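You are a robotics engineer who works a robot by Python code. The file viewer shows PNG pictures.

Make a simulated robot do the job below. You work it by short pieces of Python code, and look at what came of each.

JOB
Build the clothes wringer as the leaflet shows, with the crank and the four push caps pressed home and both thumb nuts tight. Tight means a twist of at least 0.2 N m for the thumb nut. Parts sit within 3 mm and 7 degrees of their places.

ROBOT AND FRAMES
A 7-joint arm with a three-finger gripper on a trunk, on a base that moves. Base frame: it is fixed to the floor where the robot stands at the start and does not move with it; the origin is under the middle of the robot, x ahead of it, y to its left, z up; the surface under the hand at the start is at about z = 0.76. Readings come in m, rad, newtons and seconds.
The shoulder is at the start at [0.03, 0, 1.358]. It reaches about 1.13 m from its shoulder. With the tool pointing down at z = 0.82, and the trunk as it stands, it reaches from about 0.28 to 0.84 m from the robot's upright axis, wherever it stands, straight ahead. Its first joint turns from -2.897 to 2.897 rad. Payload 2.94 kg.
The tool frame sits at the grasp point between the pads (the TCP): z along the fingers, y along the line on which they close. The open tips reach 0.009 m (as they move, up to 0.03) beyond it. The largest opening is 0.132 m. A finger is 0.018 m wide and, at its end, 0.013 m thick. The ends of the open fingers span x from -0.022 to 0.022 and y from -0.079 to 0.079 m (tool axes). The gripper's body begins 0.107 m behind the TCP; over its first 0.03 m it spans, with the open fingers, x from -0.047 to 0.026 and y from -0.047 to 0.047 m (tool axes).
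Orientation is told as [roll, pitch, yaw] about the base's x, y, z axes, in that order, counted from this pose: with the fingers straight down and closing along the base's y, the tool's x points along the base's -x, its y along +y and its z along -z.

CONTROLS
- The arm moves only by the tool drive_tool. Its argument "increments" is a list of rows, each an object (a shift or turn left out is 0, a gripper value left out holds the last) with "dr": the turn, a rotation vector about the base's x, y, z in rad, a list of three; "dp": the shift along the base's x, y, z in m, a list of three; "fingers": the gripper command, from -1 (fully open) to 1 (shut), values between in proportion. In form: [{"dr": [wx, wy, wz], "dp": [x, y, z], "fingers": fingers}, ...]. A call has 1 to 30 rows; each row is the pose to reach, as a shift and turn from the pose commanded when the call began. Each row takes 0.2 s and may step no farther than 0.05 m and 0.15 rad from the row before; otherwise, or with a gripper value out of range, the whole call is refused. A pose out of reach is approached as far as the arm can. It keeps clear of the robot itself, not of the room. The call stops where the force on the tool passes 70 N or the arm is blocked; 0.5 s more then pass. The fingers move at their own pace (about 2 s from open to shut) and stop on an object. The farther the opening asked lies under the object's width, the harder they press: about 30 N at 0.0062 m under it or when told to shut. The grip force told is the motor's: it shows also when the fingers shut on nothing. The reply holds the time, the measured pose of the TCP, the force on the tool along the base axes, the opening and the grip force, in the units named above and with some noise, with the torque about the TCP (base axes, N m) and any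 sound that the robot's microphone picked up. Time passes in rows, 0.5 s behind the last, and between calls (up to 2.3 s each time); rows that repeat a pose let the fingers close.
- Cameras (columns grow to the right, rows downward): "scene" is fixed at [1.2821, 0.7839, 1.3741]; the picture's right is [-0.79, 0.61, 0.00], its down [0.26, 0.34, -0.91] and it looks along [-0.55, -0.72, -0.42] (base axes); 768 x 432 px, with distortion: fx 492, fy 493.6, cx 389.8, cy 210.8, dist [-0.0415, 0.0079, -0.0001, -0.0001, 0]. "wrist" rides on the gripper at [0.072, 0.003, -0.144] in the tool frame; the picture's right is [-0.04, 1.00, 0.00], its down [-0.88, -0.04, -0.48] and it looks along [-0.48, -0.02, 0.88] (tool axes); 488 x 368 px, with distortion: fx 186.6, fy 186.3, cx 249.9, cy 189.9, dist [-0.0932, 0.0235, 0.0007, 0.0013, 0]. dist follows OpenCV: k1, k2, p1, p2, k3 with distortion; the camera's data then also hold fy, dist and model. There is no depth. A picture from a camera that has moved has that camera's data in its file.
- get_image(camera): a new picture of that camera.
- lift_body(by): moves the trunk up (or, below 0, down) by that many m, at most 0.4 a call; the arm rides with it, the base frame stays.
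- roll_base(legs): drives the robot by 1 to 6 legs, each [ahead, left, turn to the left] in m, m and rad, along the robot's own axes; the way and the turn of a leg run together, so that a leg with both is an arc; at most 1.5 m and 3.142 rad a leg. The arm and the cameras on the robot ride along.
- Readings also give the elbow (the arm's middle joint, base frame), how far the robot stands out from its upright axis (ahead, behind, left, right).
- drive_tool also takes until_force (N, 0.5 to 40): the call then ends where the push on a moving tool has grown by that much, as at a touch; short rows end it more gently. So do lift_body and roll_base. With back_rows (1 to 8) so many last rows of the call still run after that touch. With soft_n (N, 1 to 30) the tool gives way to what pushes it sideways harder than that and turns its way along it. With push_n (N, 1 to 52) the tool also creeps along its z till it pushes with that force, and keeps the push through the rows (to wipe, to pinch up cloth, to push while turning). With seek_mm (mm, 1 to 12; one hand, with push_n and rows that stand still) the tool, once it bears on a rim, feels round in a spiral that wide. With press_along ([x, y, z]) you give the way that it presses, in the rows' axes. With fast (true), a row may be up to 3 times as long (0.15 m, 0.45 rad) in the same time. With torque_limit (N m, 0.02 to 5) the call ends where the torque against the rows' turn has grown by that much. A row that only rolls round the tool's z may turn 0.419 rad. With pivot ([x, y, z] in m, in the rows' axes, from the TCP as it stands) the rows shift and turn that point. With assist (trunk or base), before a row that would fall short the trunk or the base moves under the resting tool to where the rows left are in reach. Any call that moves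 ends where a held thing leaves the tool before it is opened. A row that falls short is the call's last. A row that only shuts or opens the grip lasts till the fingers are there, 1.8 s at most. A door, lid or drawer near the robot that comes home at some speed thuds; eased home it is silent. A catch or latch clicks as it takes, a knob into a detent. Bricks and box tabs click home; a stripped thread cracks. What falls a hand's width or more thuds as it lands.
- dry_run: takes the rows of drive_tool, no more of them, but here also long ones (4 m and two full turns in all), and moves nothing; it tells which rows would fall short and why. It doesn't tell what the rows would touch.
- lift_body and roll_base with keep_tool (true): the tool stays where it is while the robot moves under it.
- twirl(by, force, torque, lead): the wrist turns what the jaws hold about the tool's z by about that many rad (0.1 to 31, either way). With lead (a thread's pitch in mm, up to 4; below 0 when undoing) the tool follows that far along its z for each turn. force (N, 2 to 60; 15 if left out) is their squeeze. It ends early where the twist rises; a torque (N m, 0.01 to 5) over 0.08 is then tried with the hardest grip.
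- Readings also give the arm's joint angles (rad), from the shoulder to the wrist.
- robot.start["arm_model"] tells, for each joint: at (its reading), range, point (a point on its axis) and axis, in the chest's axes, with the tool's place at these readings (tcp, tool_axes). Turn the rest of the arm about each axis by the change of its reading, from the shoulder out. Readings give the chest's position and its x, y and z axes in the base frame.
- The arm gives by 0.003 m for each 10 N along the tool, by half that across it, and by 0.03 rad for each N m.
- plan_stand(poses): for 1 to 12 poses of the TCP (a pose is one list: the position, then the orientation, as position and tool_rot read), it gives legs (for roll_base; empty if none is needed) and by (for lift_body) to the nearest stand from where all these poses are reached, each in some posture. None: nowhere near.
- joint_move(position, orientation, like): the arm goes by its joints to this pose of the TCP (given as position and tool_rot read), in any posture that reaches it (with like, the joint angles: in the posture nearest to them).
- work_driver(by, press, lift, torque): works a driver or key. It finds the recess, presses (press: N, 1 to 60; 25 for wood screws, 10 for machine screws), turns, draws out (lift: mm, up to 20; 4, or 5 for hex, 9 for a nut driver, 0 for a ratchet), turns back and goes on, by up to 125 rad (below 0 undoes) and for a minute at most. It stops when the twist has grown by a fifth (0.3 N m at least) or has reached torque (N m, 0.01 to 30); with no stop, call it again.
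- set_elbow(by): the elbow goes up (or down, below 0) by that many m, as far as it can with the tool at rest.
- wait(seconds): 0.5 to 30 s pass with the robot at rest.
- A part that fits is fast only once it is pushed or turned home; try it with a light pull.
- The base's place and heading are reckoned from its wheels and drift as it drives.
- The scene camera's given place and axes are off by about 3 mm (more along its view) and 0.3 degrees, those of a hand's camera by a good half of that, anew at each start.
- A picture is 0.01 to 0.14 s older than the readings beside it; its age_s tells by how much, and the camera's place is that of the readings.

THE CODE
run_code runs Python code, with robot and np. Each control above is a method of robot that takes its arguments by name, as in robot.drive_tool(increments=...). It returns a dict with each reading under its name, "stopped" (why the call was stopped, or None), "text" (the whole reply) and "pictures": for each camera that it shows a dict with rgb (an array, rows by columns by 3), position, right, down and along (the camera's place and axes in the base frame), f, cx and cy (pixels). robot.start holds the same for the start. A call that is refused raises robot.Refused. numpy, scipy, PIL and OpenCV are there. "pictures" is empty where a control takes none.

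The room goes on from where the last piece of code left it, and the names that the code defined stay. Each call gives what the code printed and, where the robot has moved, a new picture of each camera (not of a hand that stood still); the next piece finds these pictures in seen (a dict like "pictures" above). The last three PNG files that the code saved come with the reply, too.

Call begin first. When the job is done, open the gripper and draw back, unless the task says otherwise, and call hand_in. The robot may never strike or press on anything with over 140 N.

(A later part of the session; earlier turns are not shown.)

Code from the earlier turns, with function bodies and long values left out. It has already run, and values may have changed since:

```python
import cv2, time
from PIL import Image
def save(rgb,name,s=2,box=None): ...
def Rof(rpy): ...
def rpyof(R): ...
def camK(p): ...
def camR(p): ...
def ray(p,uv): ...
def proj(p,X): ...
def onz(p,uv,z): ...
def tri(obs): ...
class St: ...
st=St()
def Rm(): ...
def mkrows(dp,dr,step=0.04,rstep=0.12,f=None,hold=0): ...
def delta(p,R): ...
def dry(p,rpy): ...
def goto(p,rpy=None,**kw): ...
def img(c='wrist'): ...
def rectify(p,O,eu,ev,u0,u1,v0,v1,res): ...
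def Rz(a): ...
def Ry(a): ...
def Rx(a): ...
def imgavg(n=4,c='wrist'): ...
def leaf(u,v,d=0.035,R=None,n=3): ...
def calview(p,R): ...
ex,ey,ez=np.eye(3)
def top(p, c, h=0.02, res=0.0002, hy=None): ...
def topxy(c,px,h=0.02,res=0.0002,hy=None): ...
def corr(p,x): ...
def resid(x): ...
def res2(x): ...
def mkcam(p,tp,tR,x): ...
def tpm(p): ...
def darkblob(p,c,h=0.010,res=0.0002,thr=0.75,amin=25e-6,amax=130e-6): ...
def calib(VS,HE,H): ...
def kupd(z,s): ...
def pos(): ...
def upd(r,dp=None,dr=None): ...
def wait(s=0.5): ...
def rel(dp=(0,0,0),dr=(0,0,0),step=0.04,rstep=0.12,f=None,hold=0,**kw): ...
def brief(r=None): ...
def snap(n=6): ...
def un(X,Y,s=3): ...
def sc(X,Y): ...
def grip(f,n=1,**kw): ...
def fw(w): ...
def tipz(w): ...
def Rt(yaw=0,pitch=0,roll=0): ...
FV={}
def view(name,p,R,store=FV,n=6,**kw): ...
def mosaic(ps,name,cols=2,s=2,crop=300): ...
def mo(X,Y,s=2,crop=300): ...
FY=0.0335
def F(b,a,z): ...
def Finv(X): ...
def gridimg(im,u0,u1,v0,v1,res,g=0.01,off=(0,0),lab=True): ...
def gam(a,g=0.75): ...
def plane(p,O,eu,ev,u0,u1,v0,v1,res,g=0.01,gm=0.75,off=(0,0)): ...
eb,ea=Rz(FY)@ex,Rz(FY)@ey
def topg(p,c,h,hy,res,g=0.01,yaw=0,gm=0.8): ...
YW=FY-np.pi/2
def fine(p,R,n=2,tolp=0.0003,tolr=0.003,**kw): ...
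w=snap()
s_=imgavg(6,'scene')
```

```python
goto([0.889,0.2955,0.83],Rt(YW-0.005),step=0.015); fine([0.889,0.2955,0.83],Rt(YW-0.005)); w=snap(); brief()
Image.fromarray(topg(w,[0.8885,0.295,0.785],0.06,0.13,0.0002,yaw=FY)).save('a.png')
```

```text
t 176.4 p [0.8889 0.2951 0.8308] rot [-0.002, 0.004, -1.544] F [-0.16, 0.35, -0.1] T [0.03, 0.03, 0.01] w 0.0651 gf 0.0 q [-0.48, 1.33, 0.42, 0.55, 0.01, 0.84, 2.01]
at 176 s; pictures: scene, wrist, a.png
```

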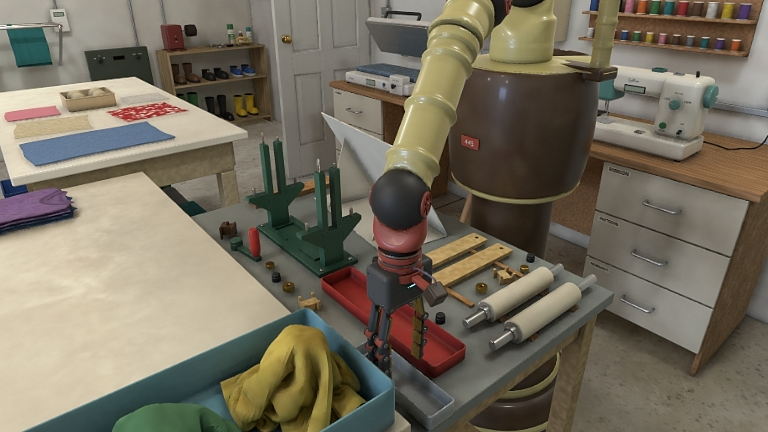

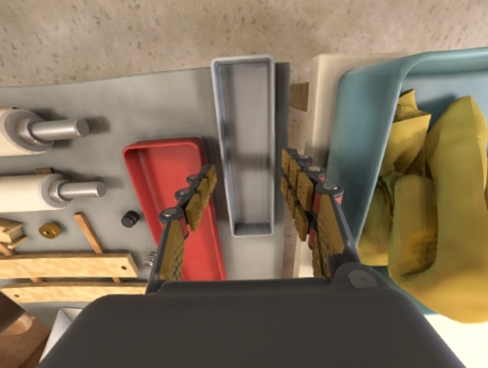

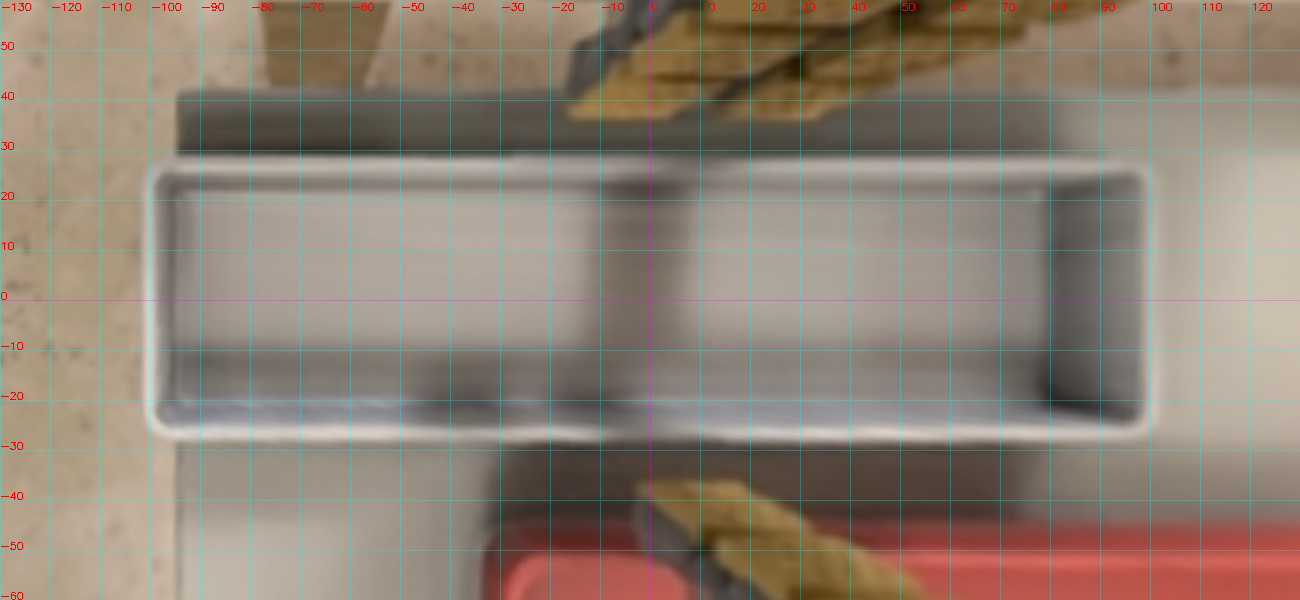

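```python
rel([0.0005,0,-0.032],step=0.005,until_force=4,hold=1); brief()
if not st.r['stopped']:
    grip(fw(0.052),3); brief(); zg=pos()[2]
    rel([0,0,0.04],step=0.01,hold=2); brief(); w=snap(); Wtray=w
    Image.fromarray(topg(w,pos()+[0,0,0.785-zg],0.06,0.13,0.0002,yaw=rpyof(Rm())[2]+np.pi/2)).save('a.png')
```

```text
t 178.5 p [0.8892 0.2951 0.7985] rot [-0.002, 0.004, -1.542] F [-0.2, 0.1, -0.6] T [-0.04, 0.02, -0.01] w 0.0651 gf 0.0 q [-0.48, 1.43, 0.37, 0.49, 0.01, 0.84, 2.01]
t 179.6 p [0.8892 0.2951 0.7985] rot [-0.005, 0.001, -1.541] F [-0.1, 0.11, 0.25] T [-0.04, -0.03, 0.0] w 0.0561 gf 17.0 q [-0.48, 1.44, 0.36, 0.49, 0.01, 0.85, 2.01]
t 181.0 p [0.8892 0.2952 0.8387] rot [-0.005, -0.001, -1.541] F [-0.57, -0.08, -0.42] T [0.01, -0.04, -0.02] w 0.0561 gf 16.6 q [-0.48, 1.32, 0.41, 0.57, 0.0, 0.85, 2.01]
at 181 s; pictures: scene, wrist, a.png
```

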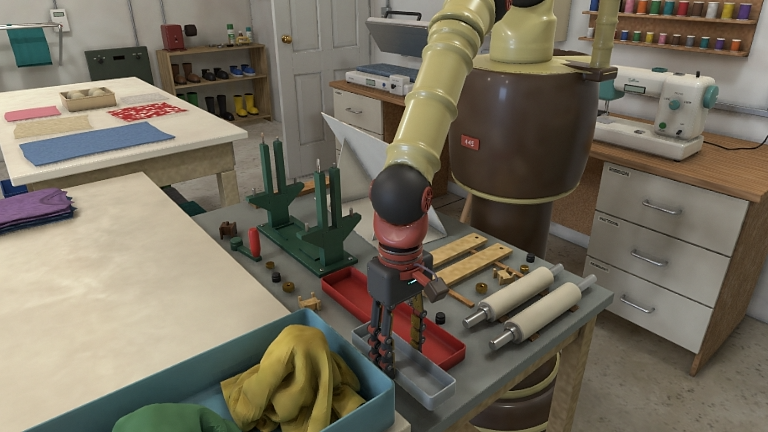

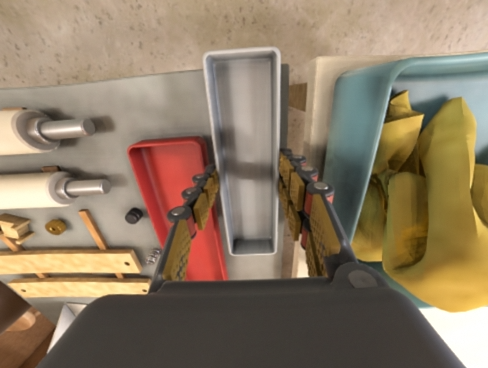

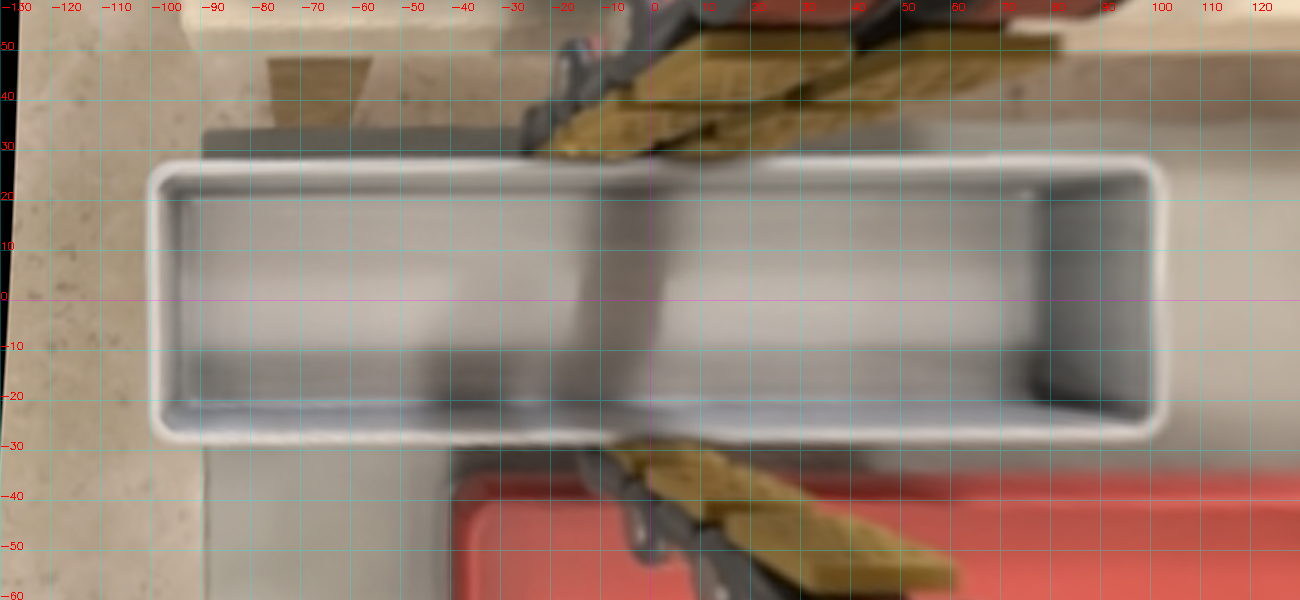

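```python
goto([0.84,0.25,1.0],step=0.03); goto([0.80,0.10,1.10],step=0.03); goto(F(0,0,1.10),Rt(YW-0.004),step=0.03)
goto(F(0,0,0.90),Rt(YW-0.004),step=0.02); goto(F(0,0,0.825),Rt(YW-0.004),step=0.01,until_force=4); fine(F(0,0,0.825),Rt(YW-0.004)); w=snap(); brief()
Image.fromarray(np.vstack([topg(w,F(0,0,pos()[2]+0.785-zg),0.05,0.16,0.0002,yaw=FY),topg(w,F(0,0,0.773),0.06,0.16,0.0002,yaw=FY)])).save('a.png')
```

```text
t 197.6 p [ 0.7785 -0.23    0.8245] rot [-0.002, -0.003, -1.544] F [0.03, 0.0, -0.95] T [-0.01, -0.01, 0.02] w 0.0561 gf 17.1 q [0.28, 0.84, 0.84, 1.02, -0.01, 0.43, 1.26]
at 198 s; pictures: scene, wrist, a.png
```

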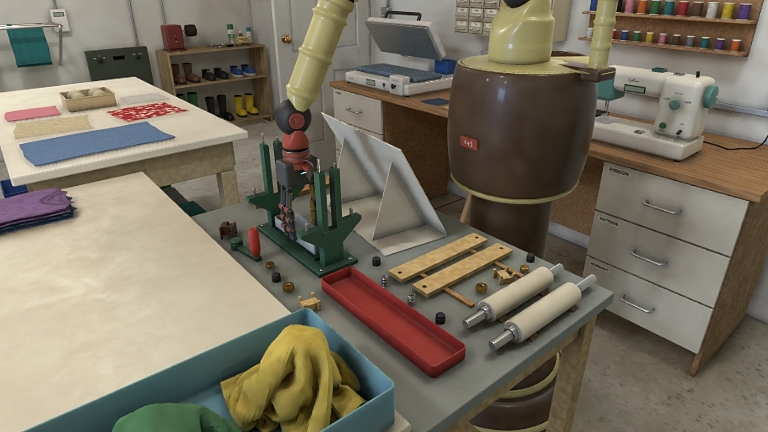

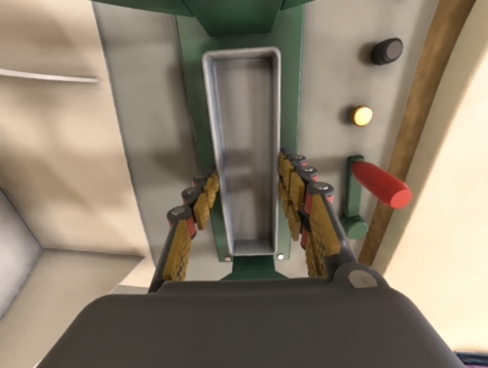

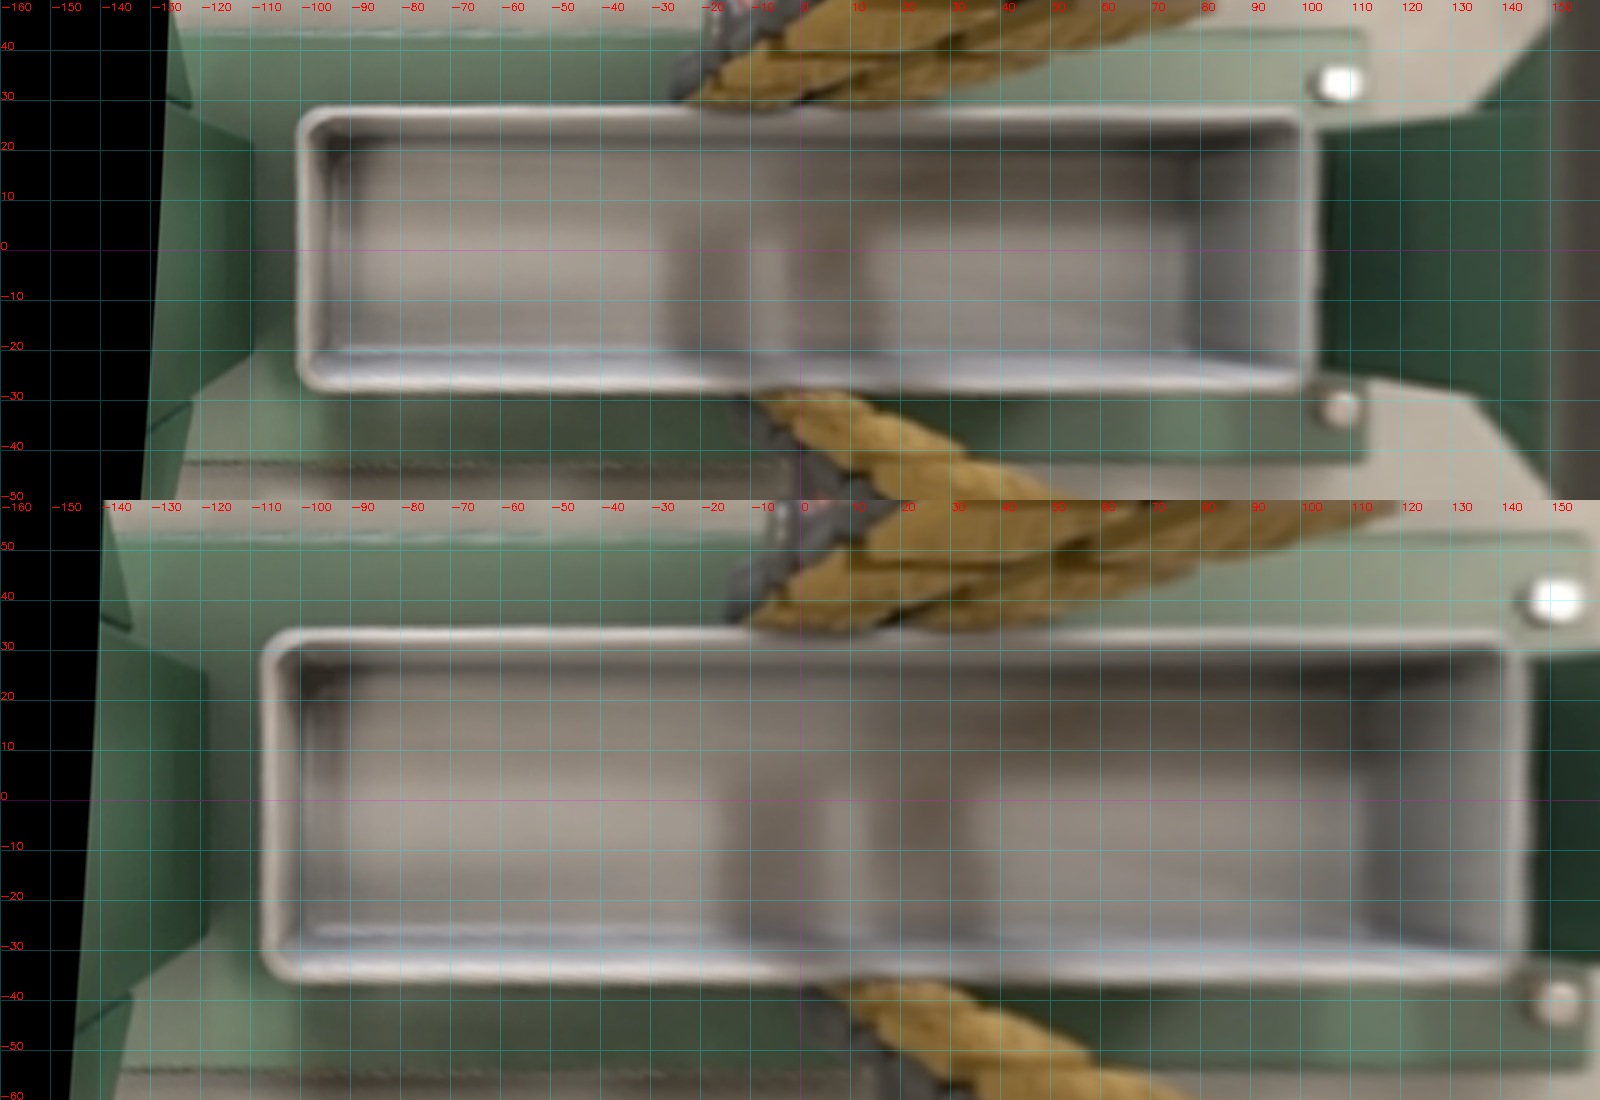

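```python
rel(-0.0015*ea-0.0008*eb,hold=1)
rel([0,0,-0.02],step=0.001,until_force=4); brief(); w=snap(); brief()
Image.fromarray(np.vstack([topg(w,F(0,0,pos()[2]+0.785-zg),0.05,0.16,0.0002,yaw=FY),topg(w,F(0,0,0.773),0.06,0.16,0.0002,yaw=FY)])).save('a.png')
```

```text
>> stopped in row 17: the force on the tool changed by as much as was asked; the commanded pose now lies on the row's line, as far along as the tool got
t 202.1 p [ 0.7793 -0.2317  0.8103] rot [-0.002, 0.002, -1.545] F [0.8, 0.4, -0.2] T [-0.03, 0.01, 0.01] w 0.0561 gf 16.7 q [0.28, 0.88, 0.83, 0.99, 0.0, 0.43, 1.25]
t 202.1 p [ 0.779  -0.231   0.8103] rot [-0.002, 0.002, -1.545] F [0.8, 0.4, -0.2] T [-0.03, 0.01, 0.01] w 0.0561 gf 16.7 q [0.28, 0.88, 0.83, 0.99, 0.0, 0.43, 1.25]
at 202 s; pictures: scene, wrist, a.png
```

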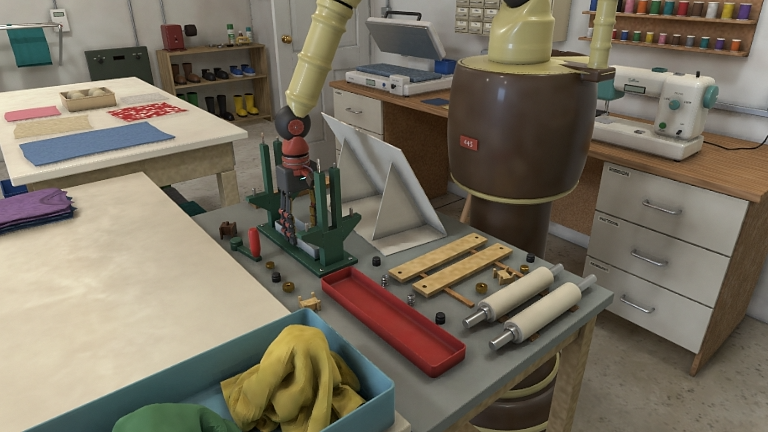

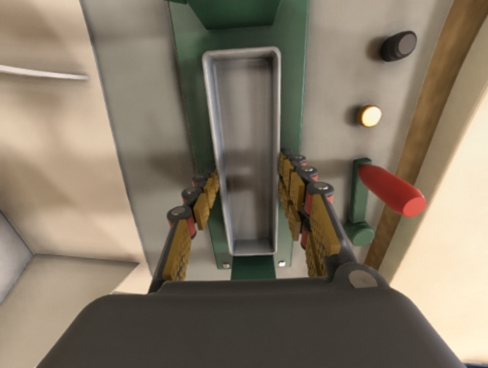

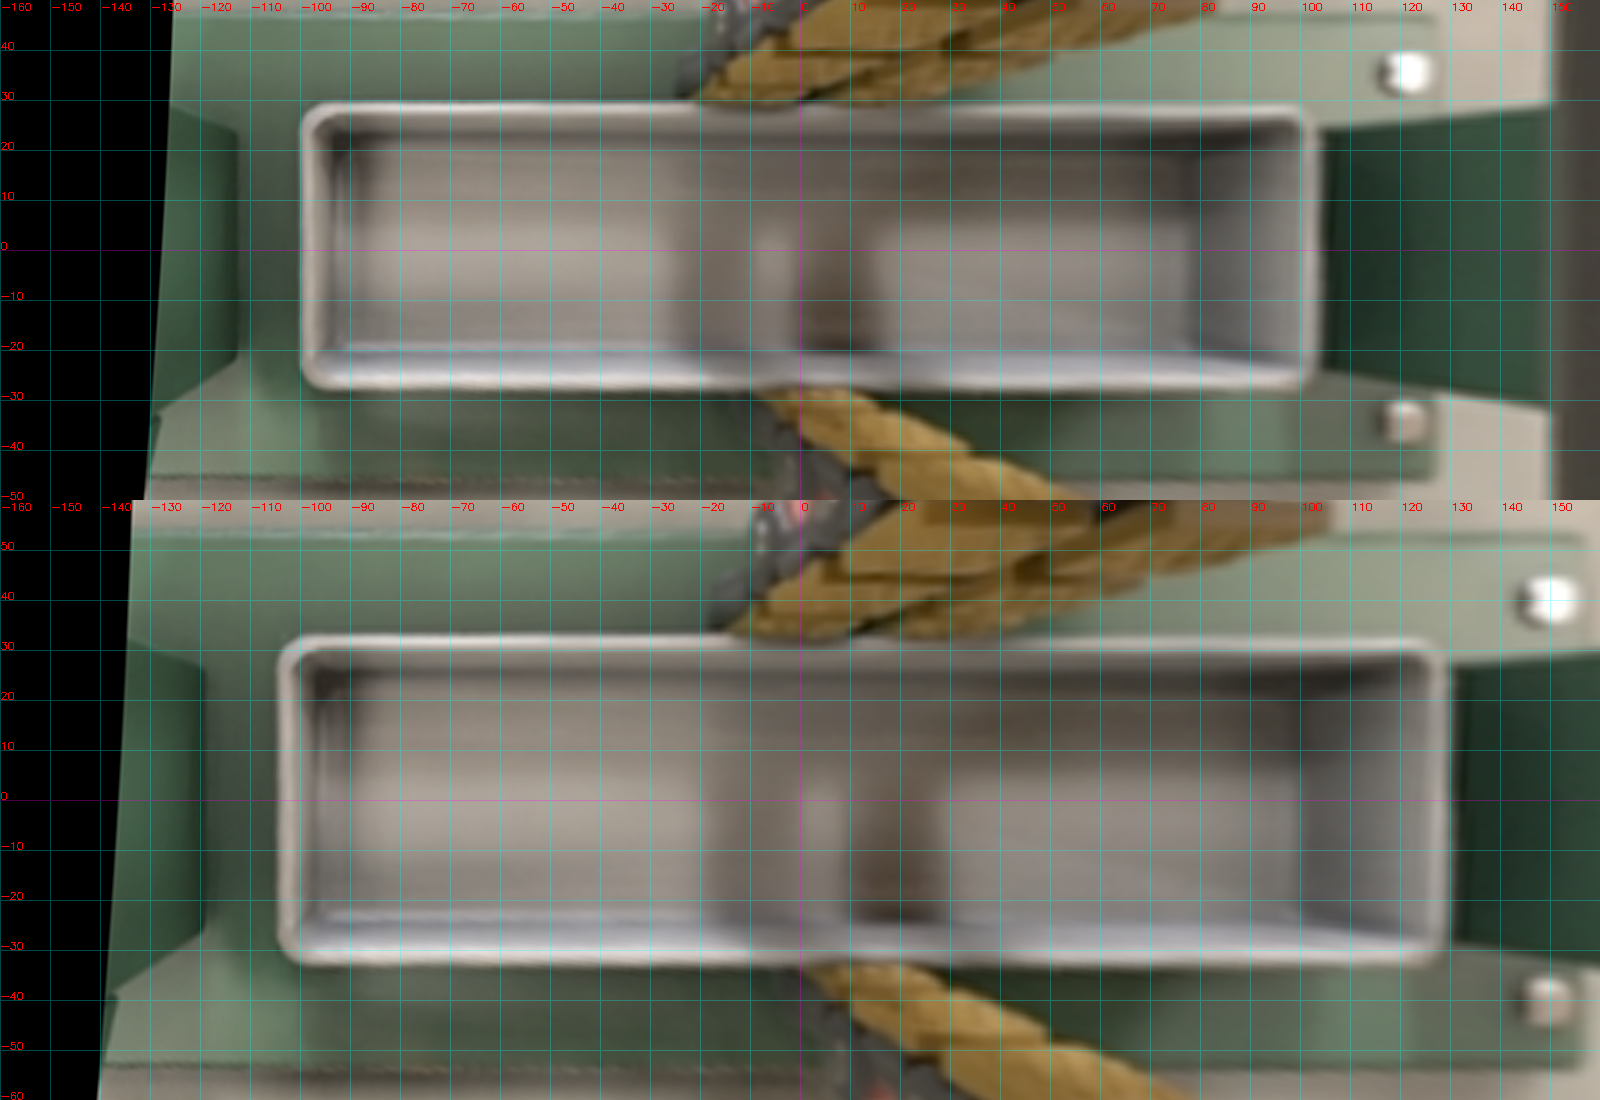

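```python
grip(fw(0.07),2); rel([0,0,0.10],step=0.02,hold=2); w=snap()
Image.fromarray(topg(w,F(0,0,0.797),0.05,0.14,0.0002,yaw=FY)).save('a.png')
goto(F(0,0,1.10)); goto([0.88,0.04,1.10],f=-1)
view('B0',[0.895,-0.02,0.86],Rt(YW))
view('B1',[0.885,0.06,0.83],Rt(YW,-0.6))
goto([0.88,0.04,0.90],Rt(YW))
mosaic([FV[k] for k in ['B0','B1']],'b.png')
```

```text
t 212.7 p [ 0.895  -0.0208  0.8598] rot [0.0, -0.004, -1.545] F [0.07, 0.02, -0.08] T [0.0, 0.01, 0.0] w 0.1318 gf 0.0 q [-0.06, 1.0, 0.64, 0.87, -0.0, 0.64, 1.6]
t 214.8 p [0.8849 0.061  0.8306] rot [-0.005, -0.594, -1.529] F [0.3, -0.17, 0.05] T [0.02, 0.01, 0.02] w 0.1318 gf 0.0 q [-0.38, 1.28, 0.52, 0.62, -0.65, 1.04, 2.34]
at 216 s; pictures: scene, wrist, a.png, b.png
```

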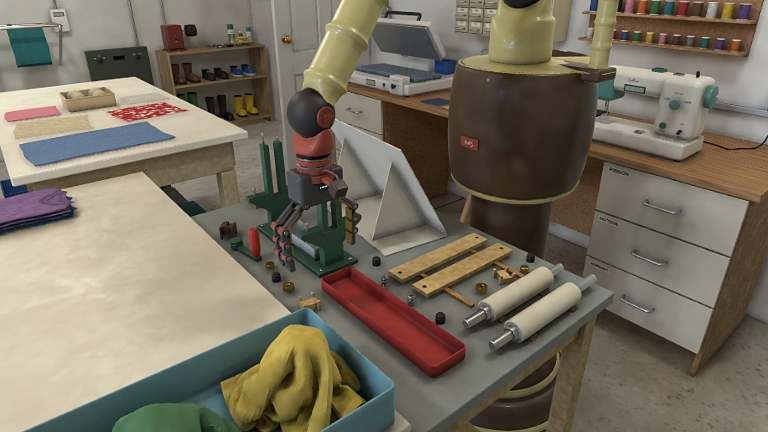

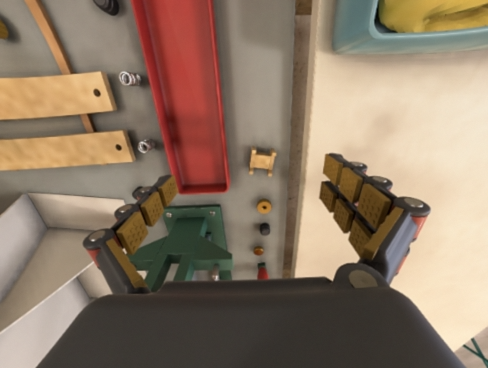

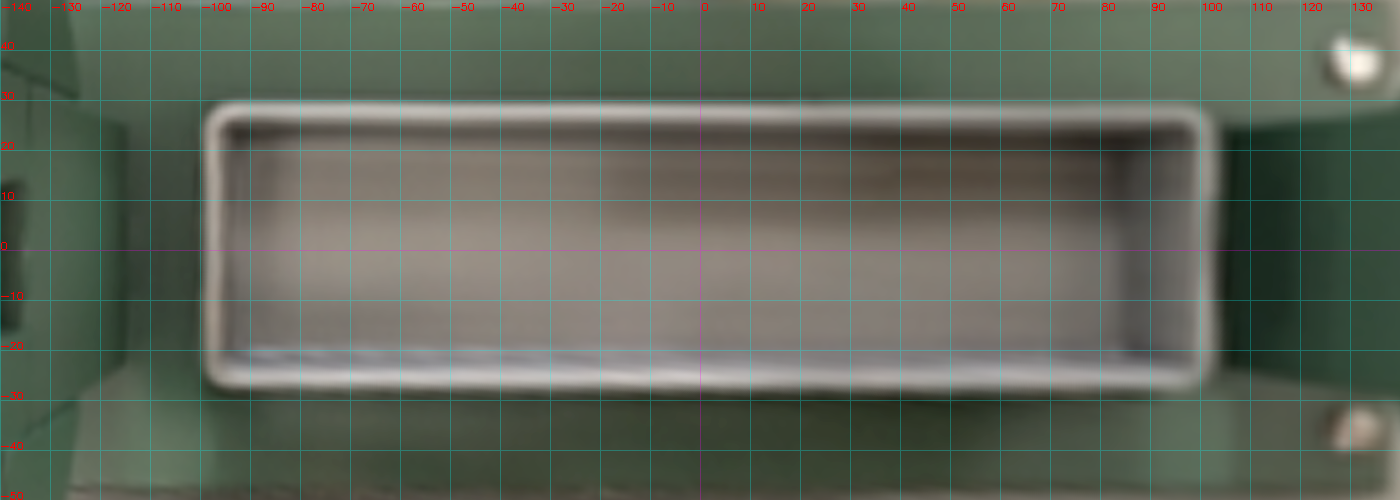

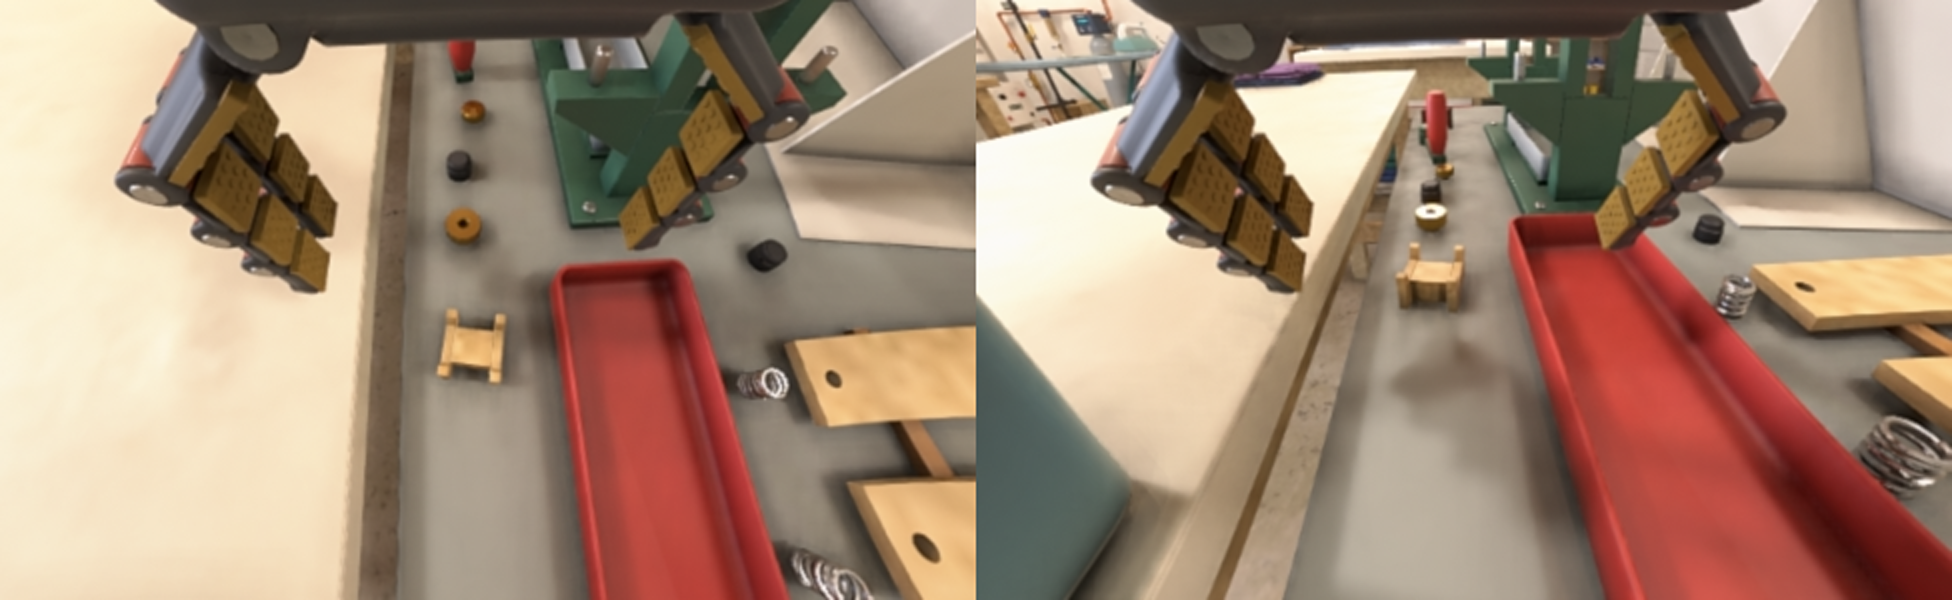

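```python
bp={'nl':[('B0',444,372),('B1',1401,276)],'nr':[('B0',495,376),('B1',1456,277)],'fl':[('B0',452,313),('B1',1415,246)],'fr':[('B0',501,317),('B1',1459,247)]}
for k,v in bp.items(): print(k,tri([(FV[n],mo(X,Y)) for n,X,Y in v]))
Image.fromarray(np.hstack([topg(FV[k],[0.895,0.025,0.784],0.035,0.035,0.0001,g=0.005) for k in ['B0','T2']])).save('a.png')
def crop(p,X,h=30,s=8,rot=True):
    u,v=proj(p,X)[0].round().astype(int); a=np.pad(p['rgb'],((h,h),(h,h),(0,0)))[max(v,0):max(v,0)+2*h,max(u,0):max(u,0)+2*h]
    a=cv2.resize(np.ascontiguousarray(a),(2*h*s,2*h*s),interpolation=cv2.INTER_CUBIC); return np.rot90(a,2) if rot else a
Image.fromarray(np.hstack([crop(FV[k],[0.895,0.025,0.775],36,7) for k in ['B1','L3','T0']])).save('b.png')
Image.fromarray(plane(FV['L3'],[0.8795,0.025,0],-ey,ez,-0.035,0.035,0.75,0.80,0.0001,g=0.005)).save('c.png')
```

```text
nl (array([0.9159, 0.0283, 0.7838]), [[0.5, -0.1], [-0.5, 0.0]])
nr (array([0.886 , 0.0309, 0.7843]), [[-0.8, 0.1], [0.8, -0.1]])
fl (array([ 0.9113, -0.0054,  0.7829]), [[0.2, -0.0], [-0.1, 0.0]])
fr (array([ 0.8824, -0.0022,  0.7835]), [[0.4, -0.0], [-0.3, 0.0]])
at 216 s; pictures: a.png, b.png, c.png
```

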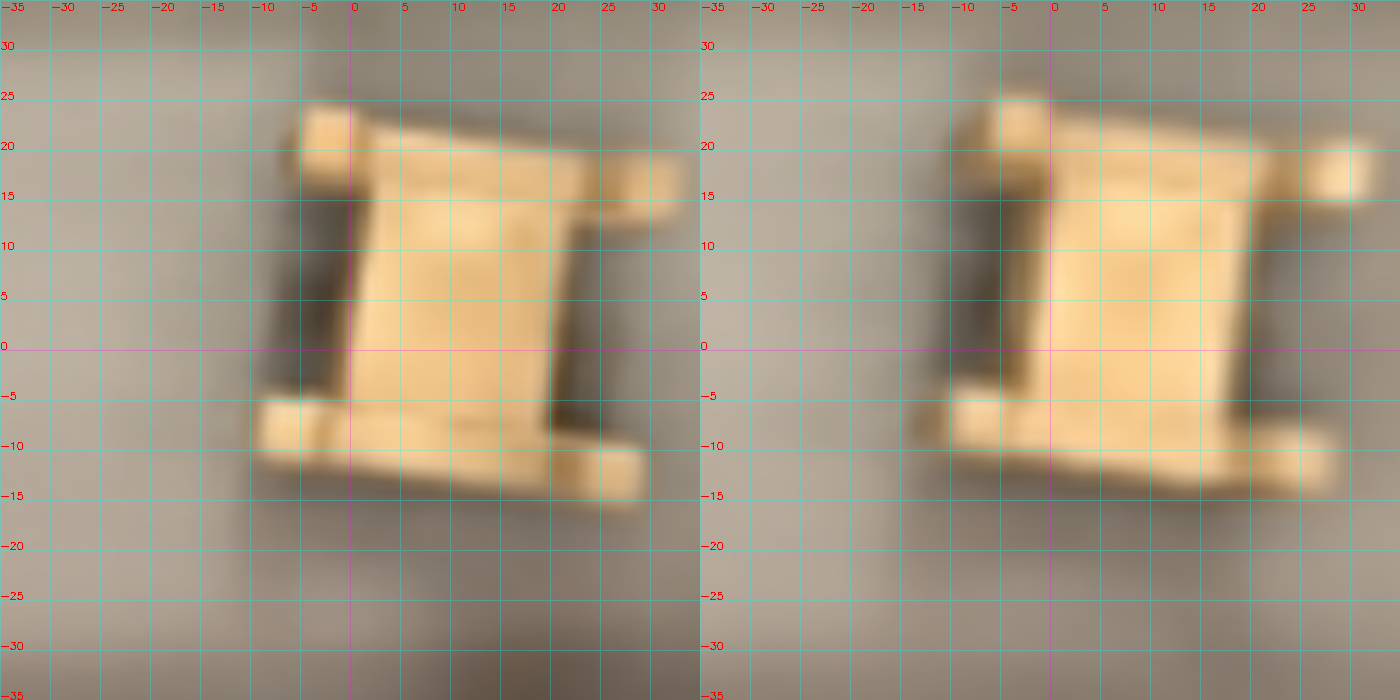

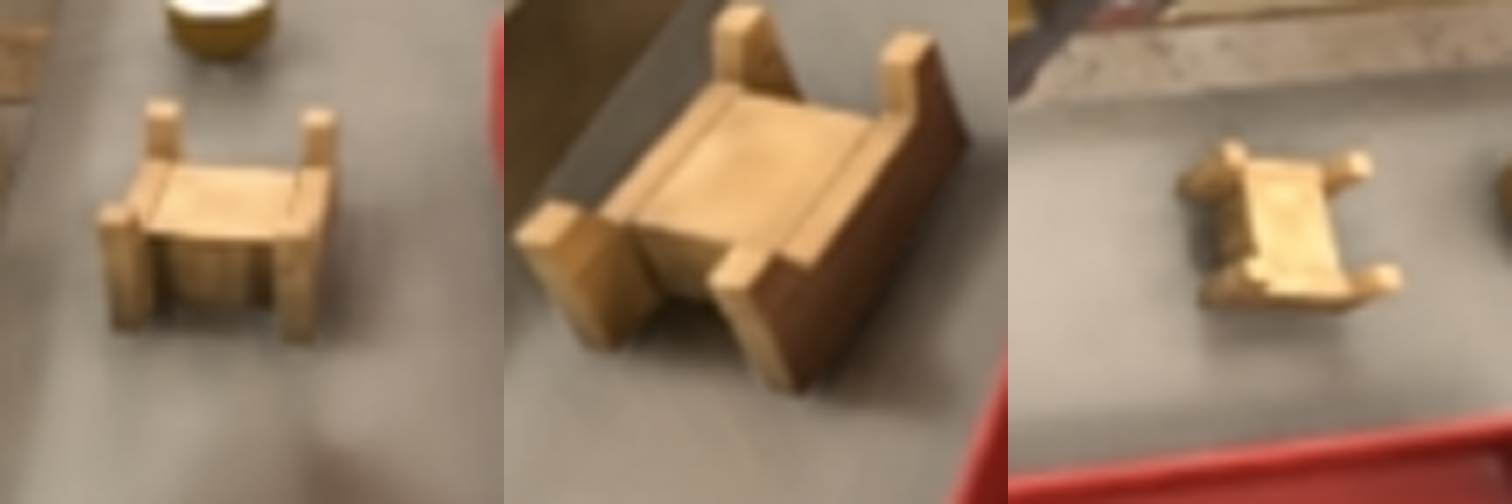

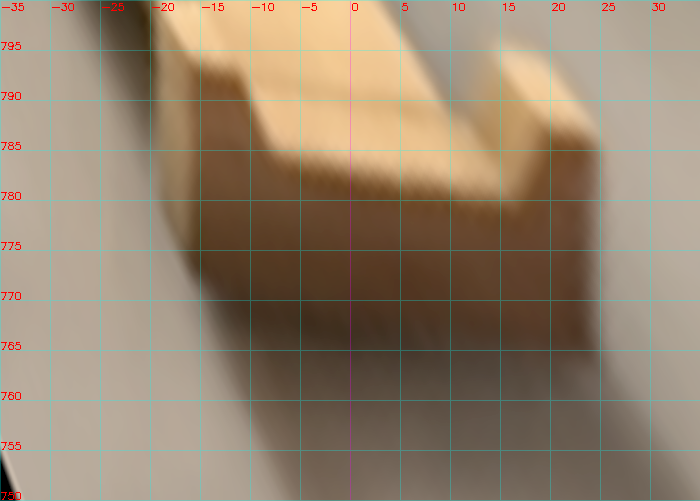

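```python
def hover(c,yaw,w,zh,ztop,name='a.png',h=0.035,step=0.02):
    grip(fw(w),2)
    goto([c[0],c[1],zh],Rt(yaw),step=step); fine([c[0],c[1],zh],Rt(yaw)); p=snap(); brief()
    Image.fromarray(topg(p,[c[0],c[1],ztop],h,h,h/350,g=0.005,yaw=yaw)).save(name); return p
cB=[0.8990,0.0130]; yB=-np.pi/2-0.12
w=hover(cB,yB,0.048,0.83,0.784)
```

```text
t 220.9 p [0.899  0.0128 0.8301] rot [0.001, 0.003, -1.691] F [0.22, -0.1, 0.1] T [0.01, -0.02, 0.0] w 0.0482 gf 0.0 q [-0.1, 1.05, 0.63, 0.81, 0.0, 0.64, 1.78]
at 221 s; pictures: scene, wrist, a.png
```

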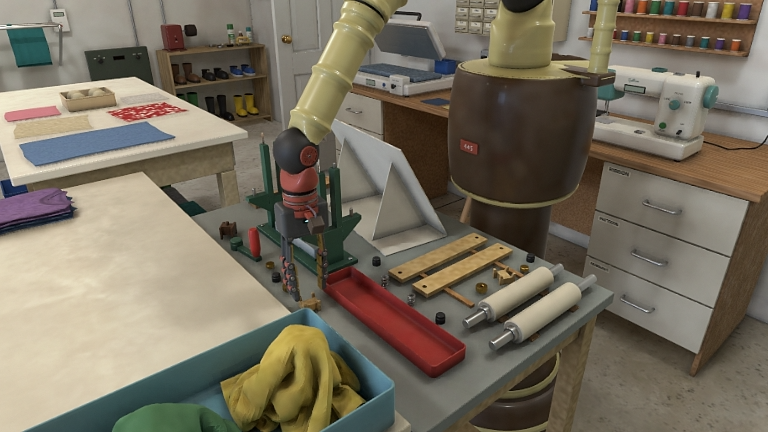

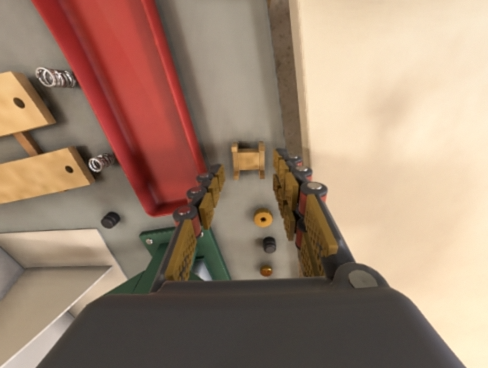

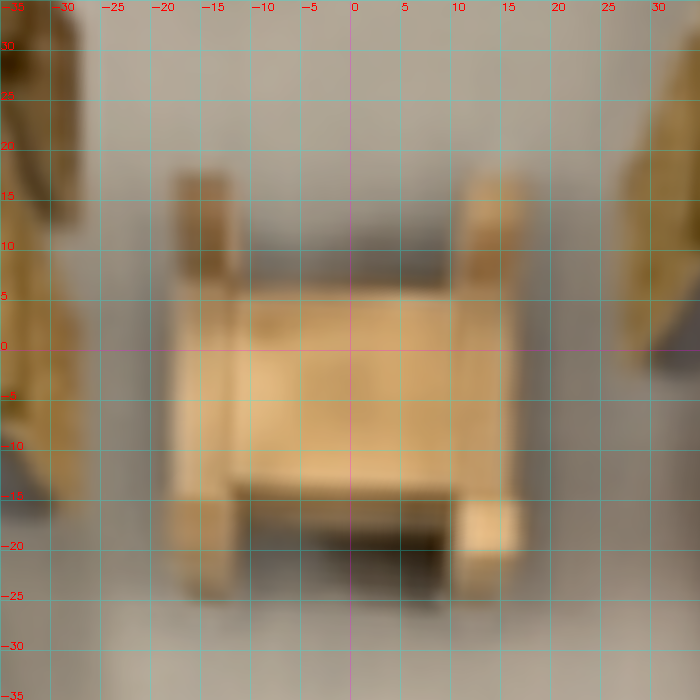

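```python
def off(c,yaw,u,v): return np.array([c[0],c[1],0])+Rz(yaw)@np.array([v*1e-3,-u*1e-3,0])
def pick(c,z,wq,lift=0.04,step=0.005):
    p=pos(); rel([c[0]-p[0],c[1]-p[1],0],hold=1) if np.hypot(c[0]-p[0],c[1]-p[1])>0.0003 else None
    rel([0,0,z-pos()[2]],step=step,until_force=4,hold=1); brief()
    if st.r['stopped']: return None
    grip(fw(wq),4); brief(); st.zg=pos()[2]
    rel([0,0,lift],step=0.01,hold=2); brief(); return snap()
def held(p,ztop,h=0.035,hy=None,res=None,g=0.005):
    # plane at the height that ztop had when gripped, in tool axes
    R=p['tR']; O=p['tp']+R@np.array([0,0,st.zg-ztop]); hy=hy or h
    return plane(p,O,-R[:,1],-R[:,0],-hy,hy,-h,h,res or h/350,g,0.8)
w=pick(off(cB,yB,-0.3,-1.1),0.7935,0.031)
Image.fromarray(np.hstack([held(w,0.784),held(w,0.776)])).save('a.png')
```

```text
t 223.5 p [0.8996 0.0139 0.7934] rot [0.001, 0.001, -1.691] F [-0.2, -0.1, 0.4] T [0.01, -0.02, 0.02] w 0.0482 gf 0.1 q [-0.11, 1.14, 0.61, 0.75, 0.0, 0.63, 1.78]
t 225.1 p [0.8996 0.0138 0.7932] rot [-0.001, 0.001, -1.692] F [-0.18, -0.09, -0.03] T [0.02, -0.01, -0.04] w 0.0351 gf 16.5 q [-0.11, 1.15, 0.61, 0.75, 0.0, 0.64, 1.79]
t 226.5 p [0.9    0.0134 0.833 ] rot [-0.001, 0.001, -1.692] F [-0.45, 0.02, 0.64] T [-0.01, 0.03, -0.02] w 0.0351 gf 16.5 q [-0.11, 1.05, 0.62, 0.81, 0.0, 0.65, 1.79]
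at 226 s; pictures: scene, wrist, a.png
```

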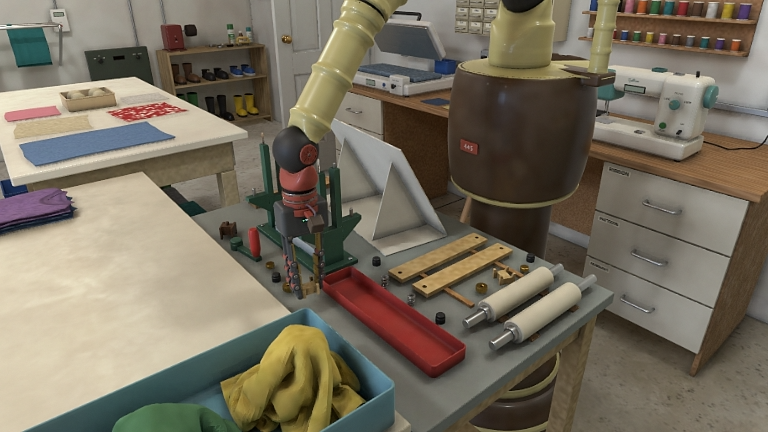

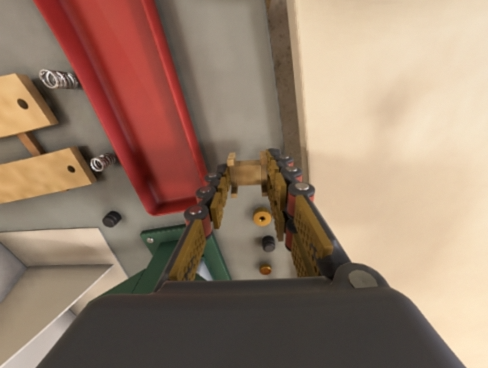

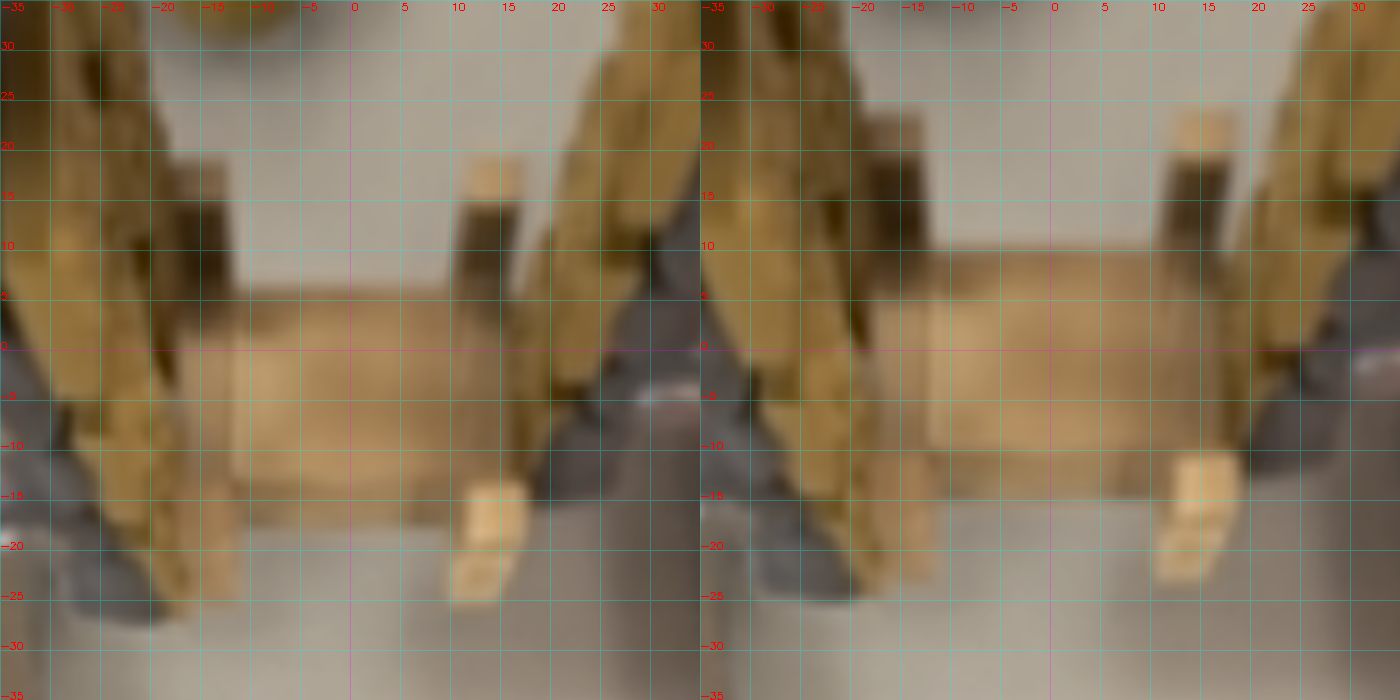

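```python
goto([0.89,0.02,1.09],step=0.03); goto(F(0,0.13,1.09),Rt(FY),step=0.03); fine(F(0,0.13,1.07),Rt(FY)); w0=snap(); brief()
rel([0,0,1.046-pos()[2]],step=0.005,until_force=3,hold=2); w=snap(); brief()
Image.fromarray(np.hstack([topg(w0,F(0,0.13,1.002),0.035,0.03,0.0001,g=0.005,yaw=FY),topg(w,F(0,0.13,1.002),0.035,0.03,0.0001,g=0.005,yaw=FY),topg(w,F(0,0.13,pos()[2]+0.776-st.zg),0.035,0.03,0.0001,g=0.005,yaw=FY)])).save('a.png')
```

```text
t 234.2 p [ 0.7744 -0.0999  1.0699] rot [-0.006, 0.001, 0.037] F [-0.13, -0.01, 0.12] T [-0.01, 0.03, 0.04] w 0.0351 gf 16.1 q [0.06, 0.32, 0.76, 1.41, -0.0, 0.65, -0.1]
t 235.8 p [ 0.7742 -0.0997  1.0459] rot [-0.006, 0.001, 0.037] F [-0.05, -0.17, -0.08] T [0.0, -0.02, 0.03] w 0.0351 gf 16.3 q [0.06, 0.35, 0.78, 1.4, -0.0, 0.61, -0.1]
at 236 s; pictures: scene, wrist, a.png
```

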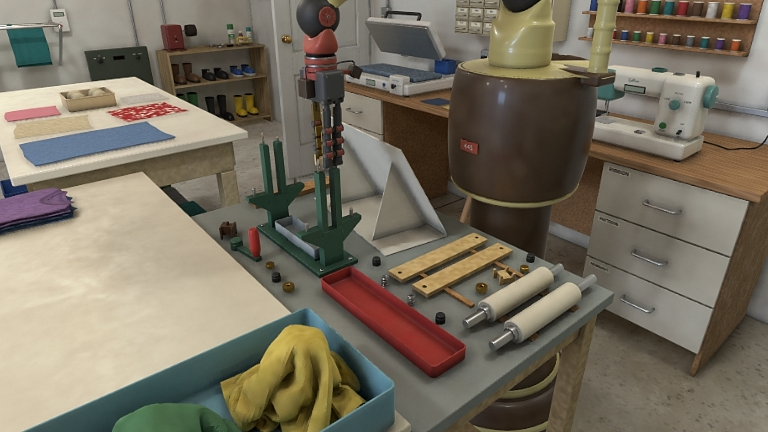

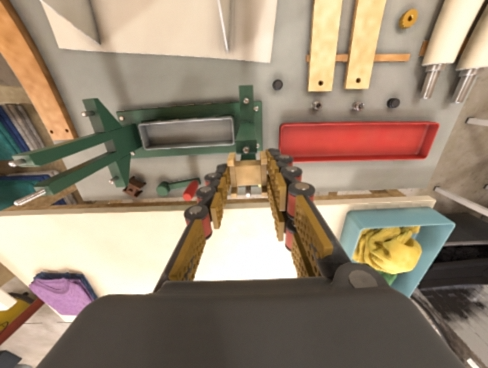

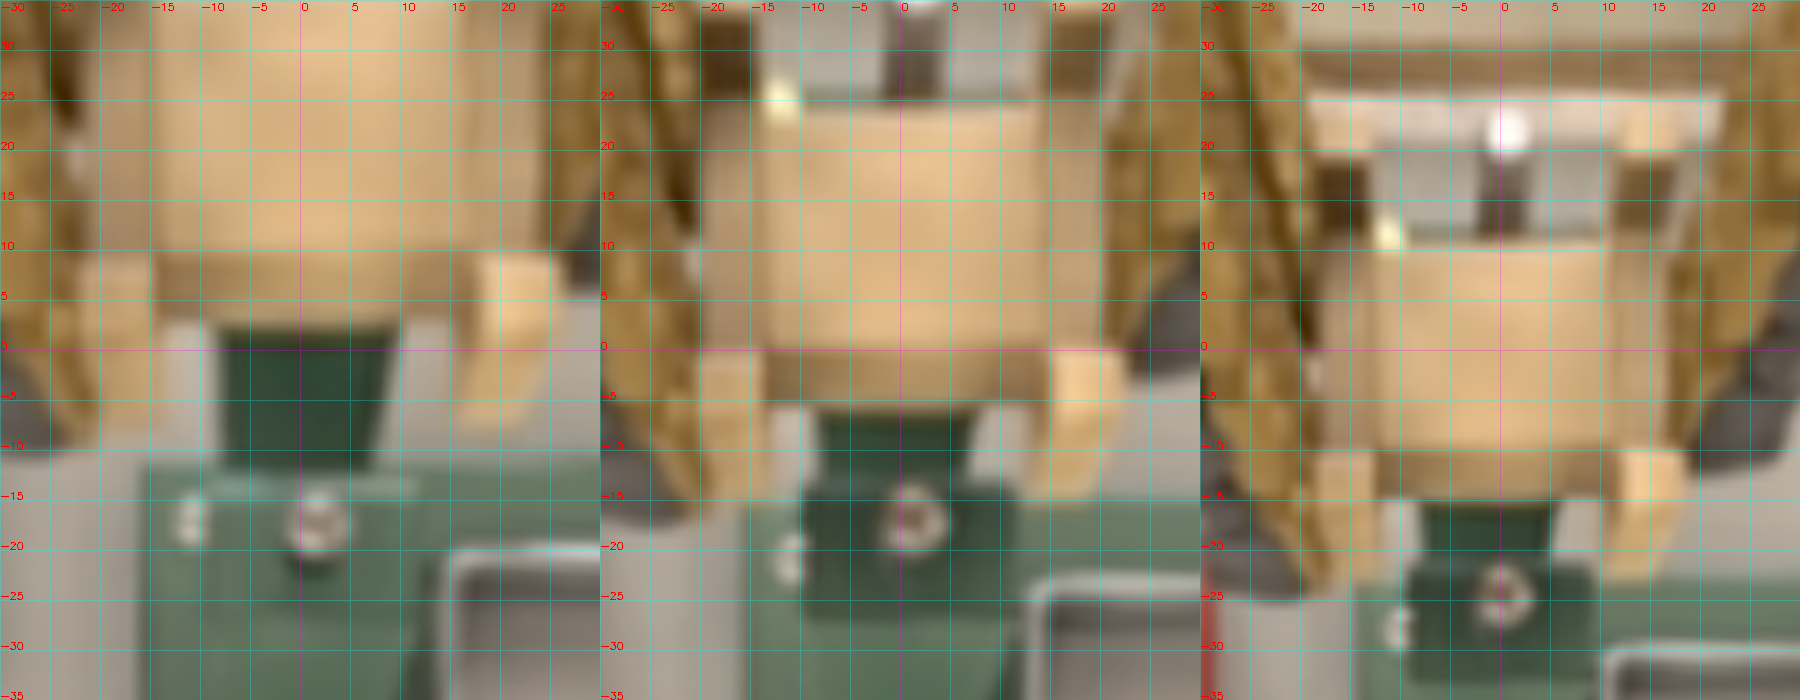

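```python
rel(-0.0016*ea-0.0004*eb,hold=1)
rel([0,0,1.02-pos()[2]],step=0.002,until_force=3); brief()
if not st.r['stopped']:
    rel([0,0,0.930-pos()[2]],step=0.004,until_force=3,hold=2); brief()
w=snap(); s_=imgavg(6,'scene'); Image.fromarray(np.hstack([crop(s_,F(0,0.13,0.97),70,5,False),crop(w,F(0,0.13,0.90),70,5)])).save('a.png')
```

```text
t 239.6 p [ 0.7739 -0.1007  1.0198] rot [-0.006, 0.001, 0.037] F [-0.1, -0.7, -0.7] T [-0.01, -0.03, -0.03] w 0.0351 gf 15.5 q [0.07, 0.39, 0.79, 1.38, -0.0, 0.57, -0.1]
  >> stopped in row 24: the force on the tool changed by as much as was asked; the commanded pose now lies on the row's line, as far along as the tool got
t 244.8 p [ 0.7732 -0.1003  0.9345] rot [-0.006, 0.001, 0.037] F [0.7, -0.6, 0.0] T [0.01, 0.02, -0.01] w 0.0345 gf 16.5 q [0.07, 0.54, 0.83, 1.3, -0.0, 0.48, -0.1]
at 245 s; pictures: scene, wrist, a.png
```

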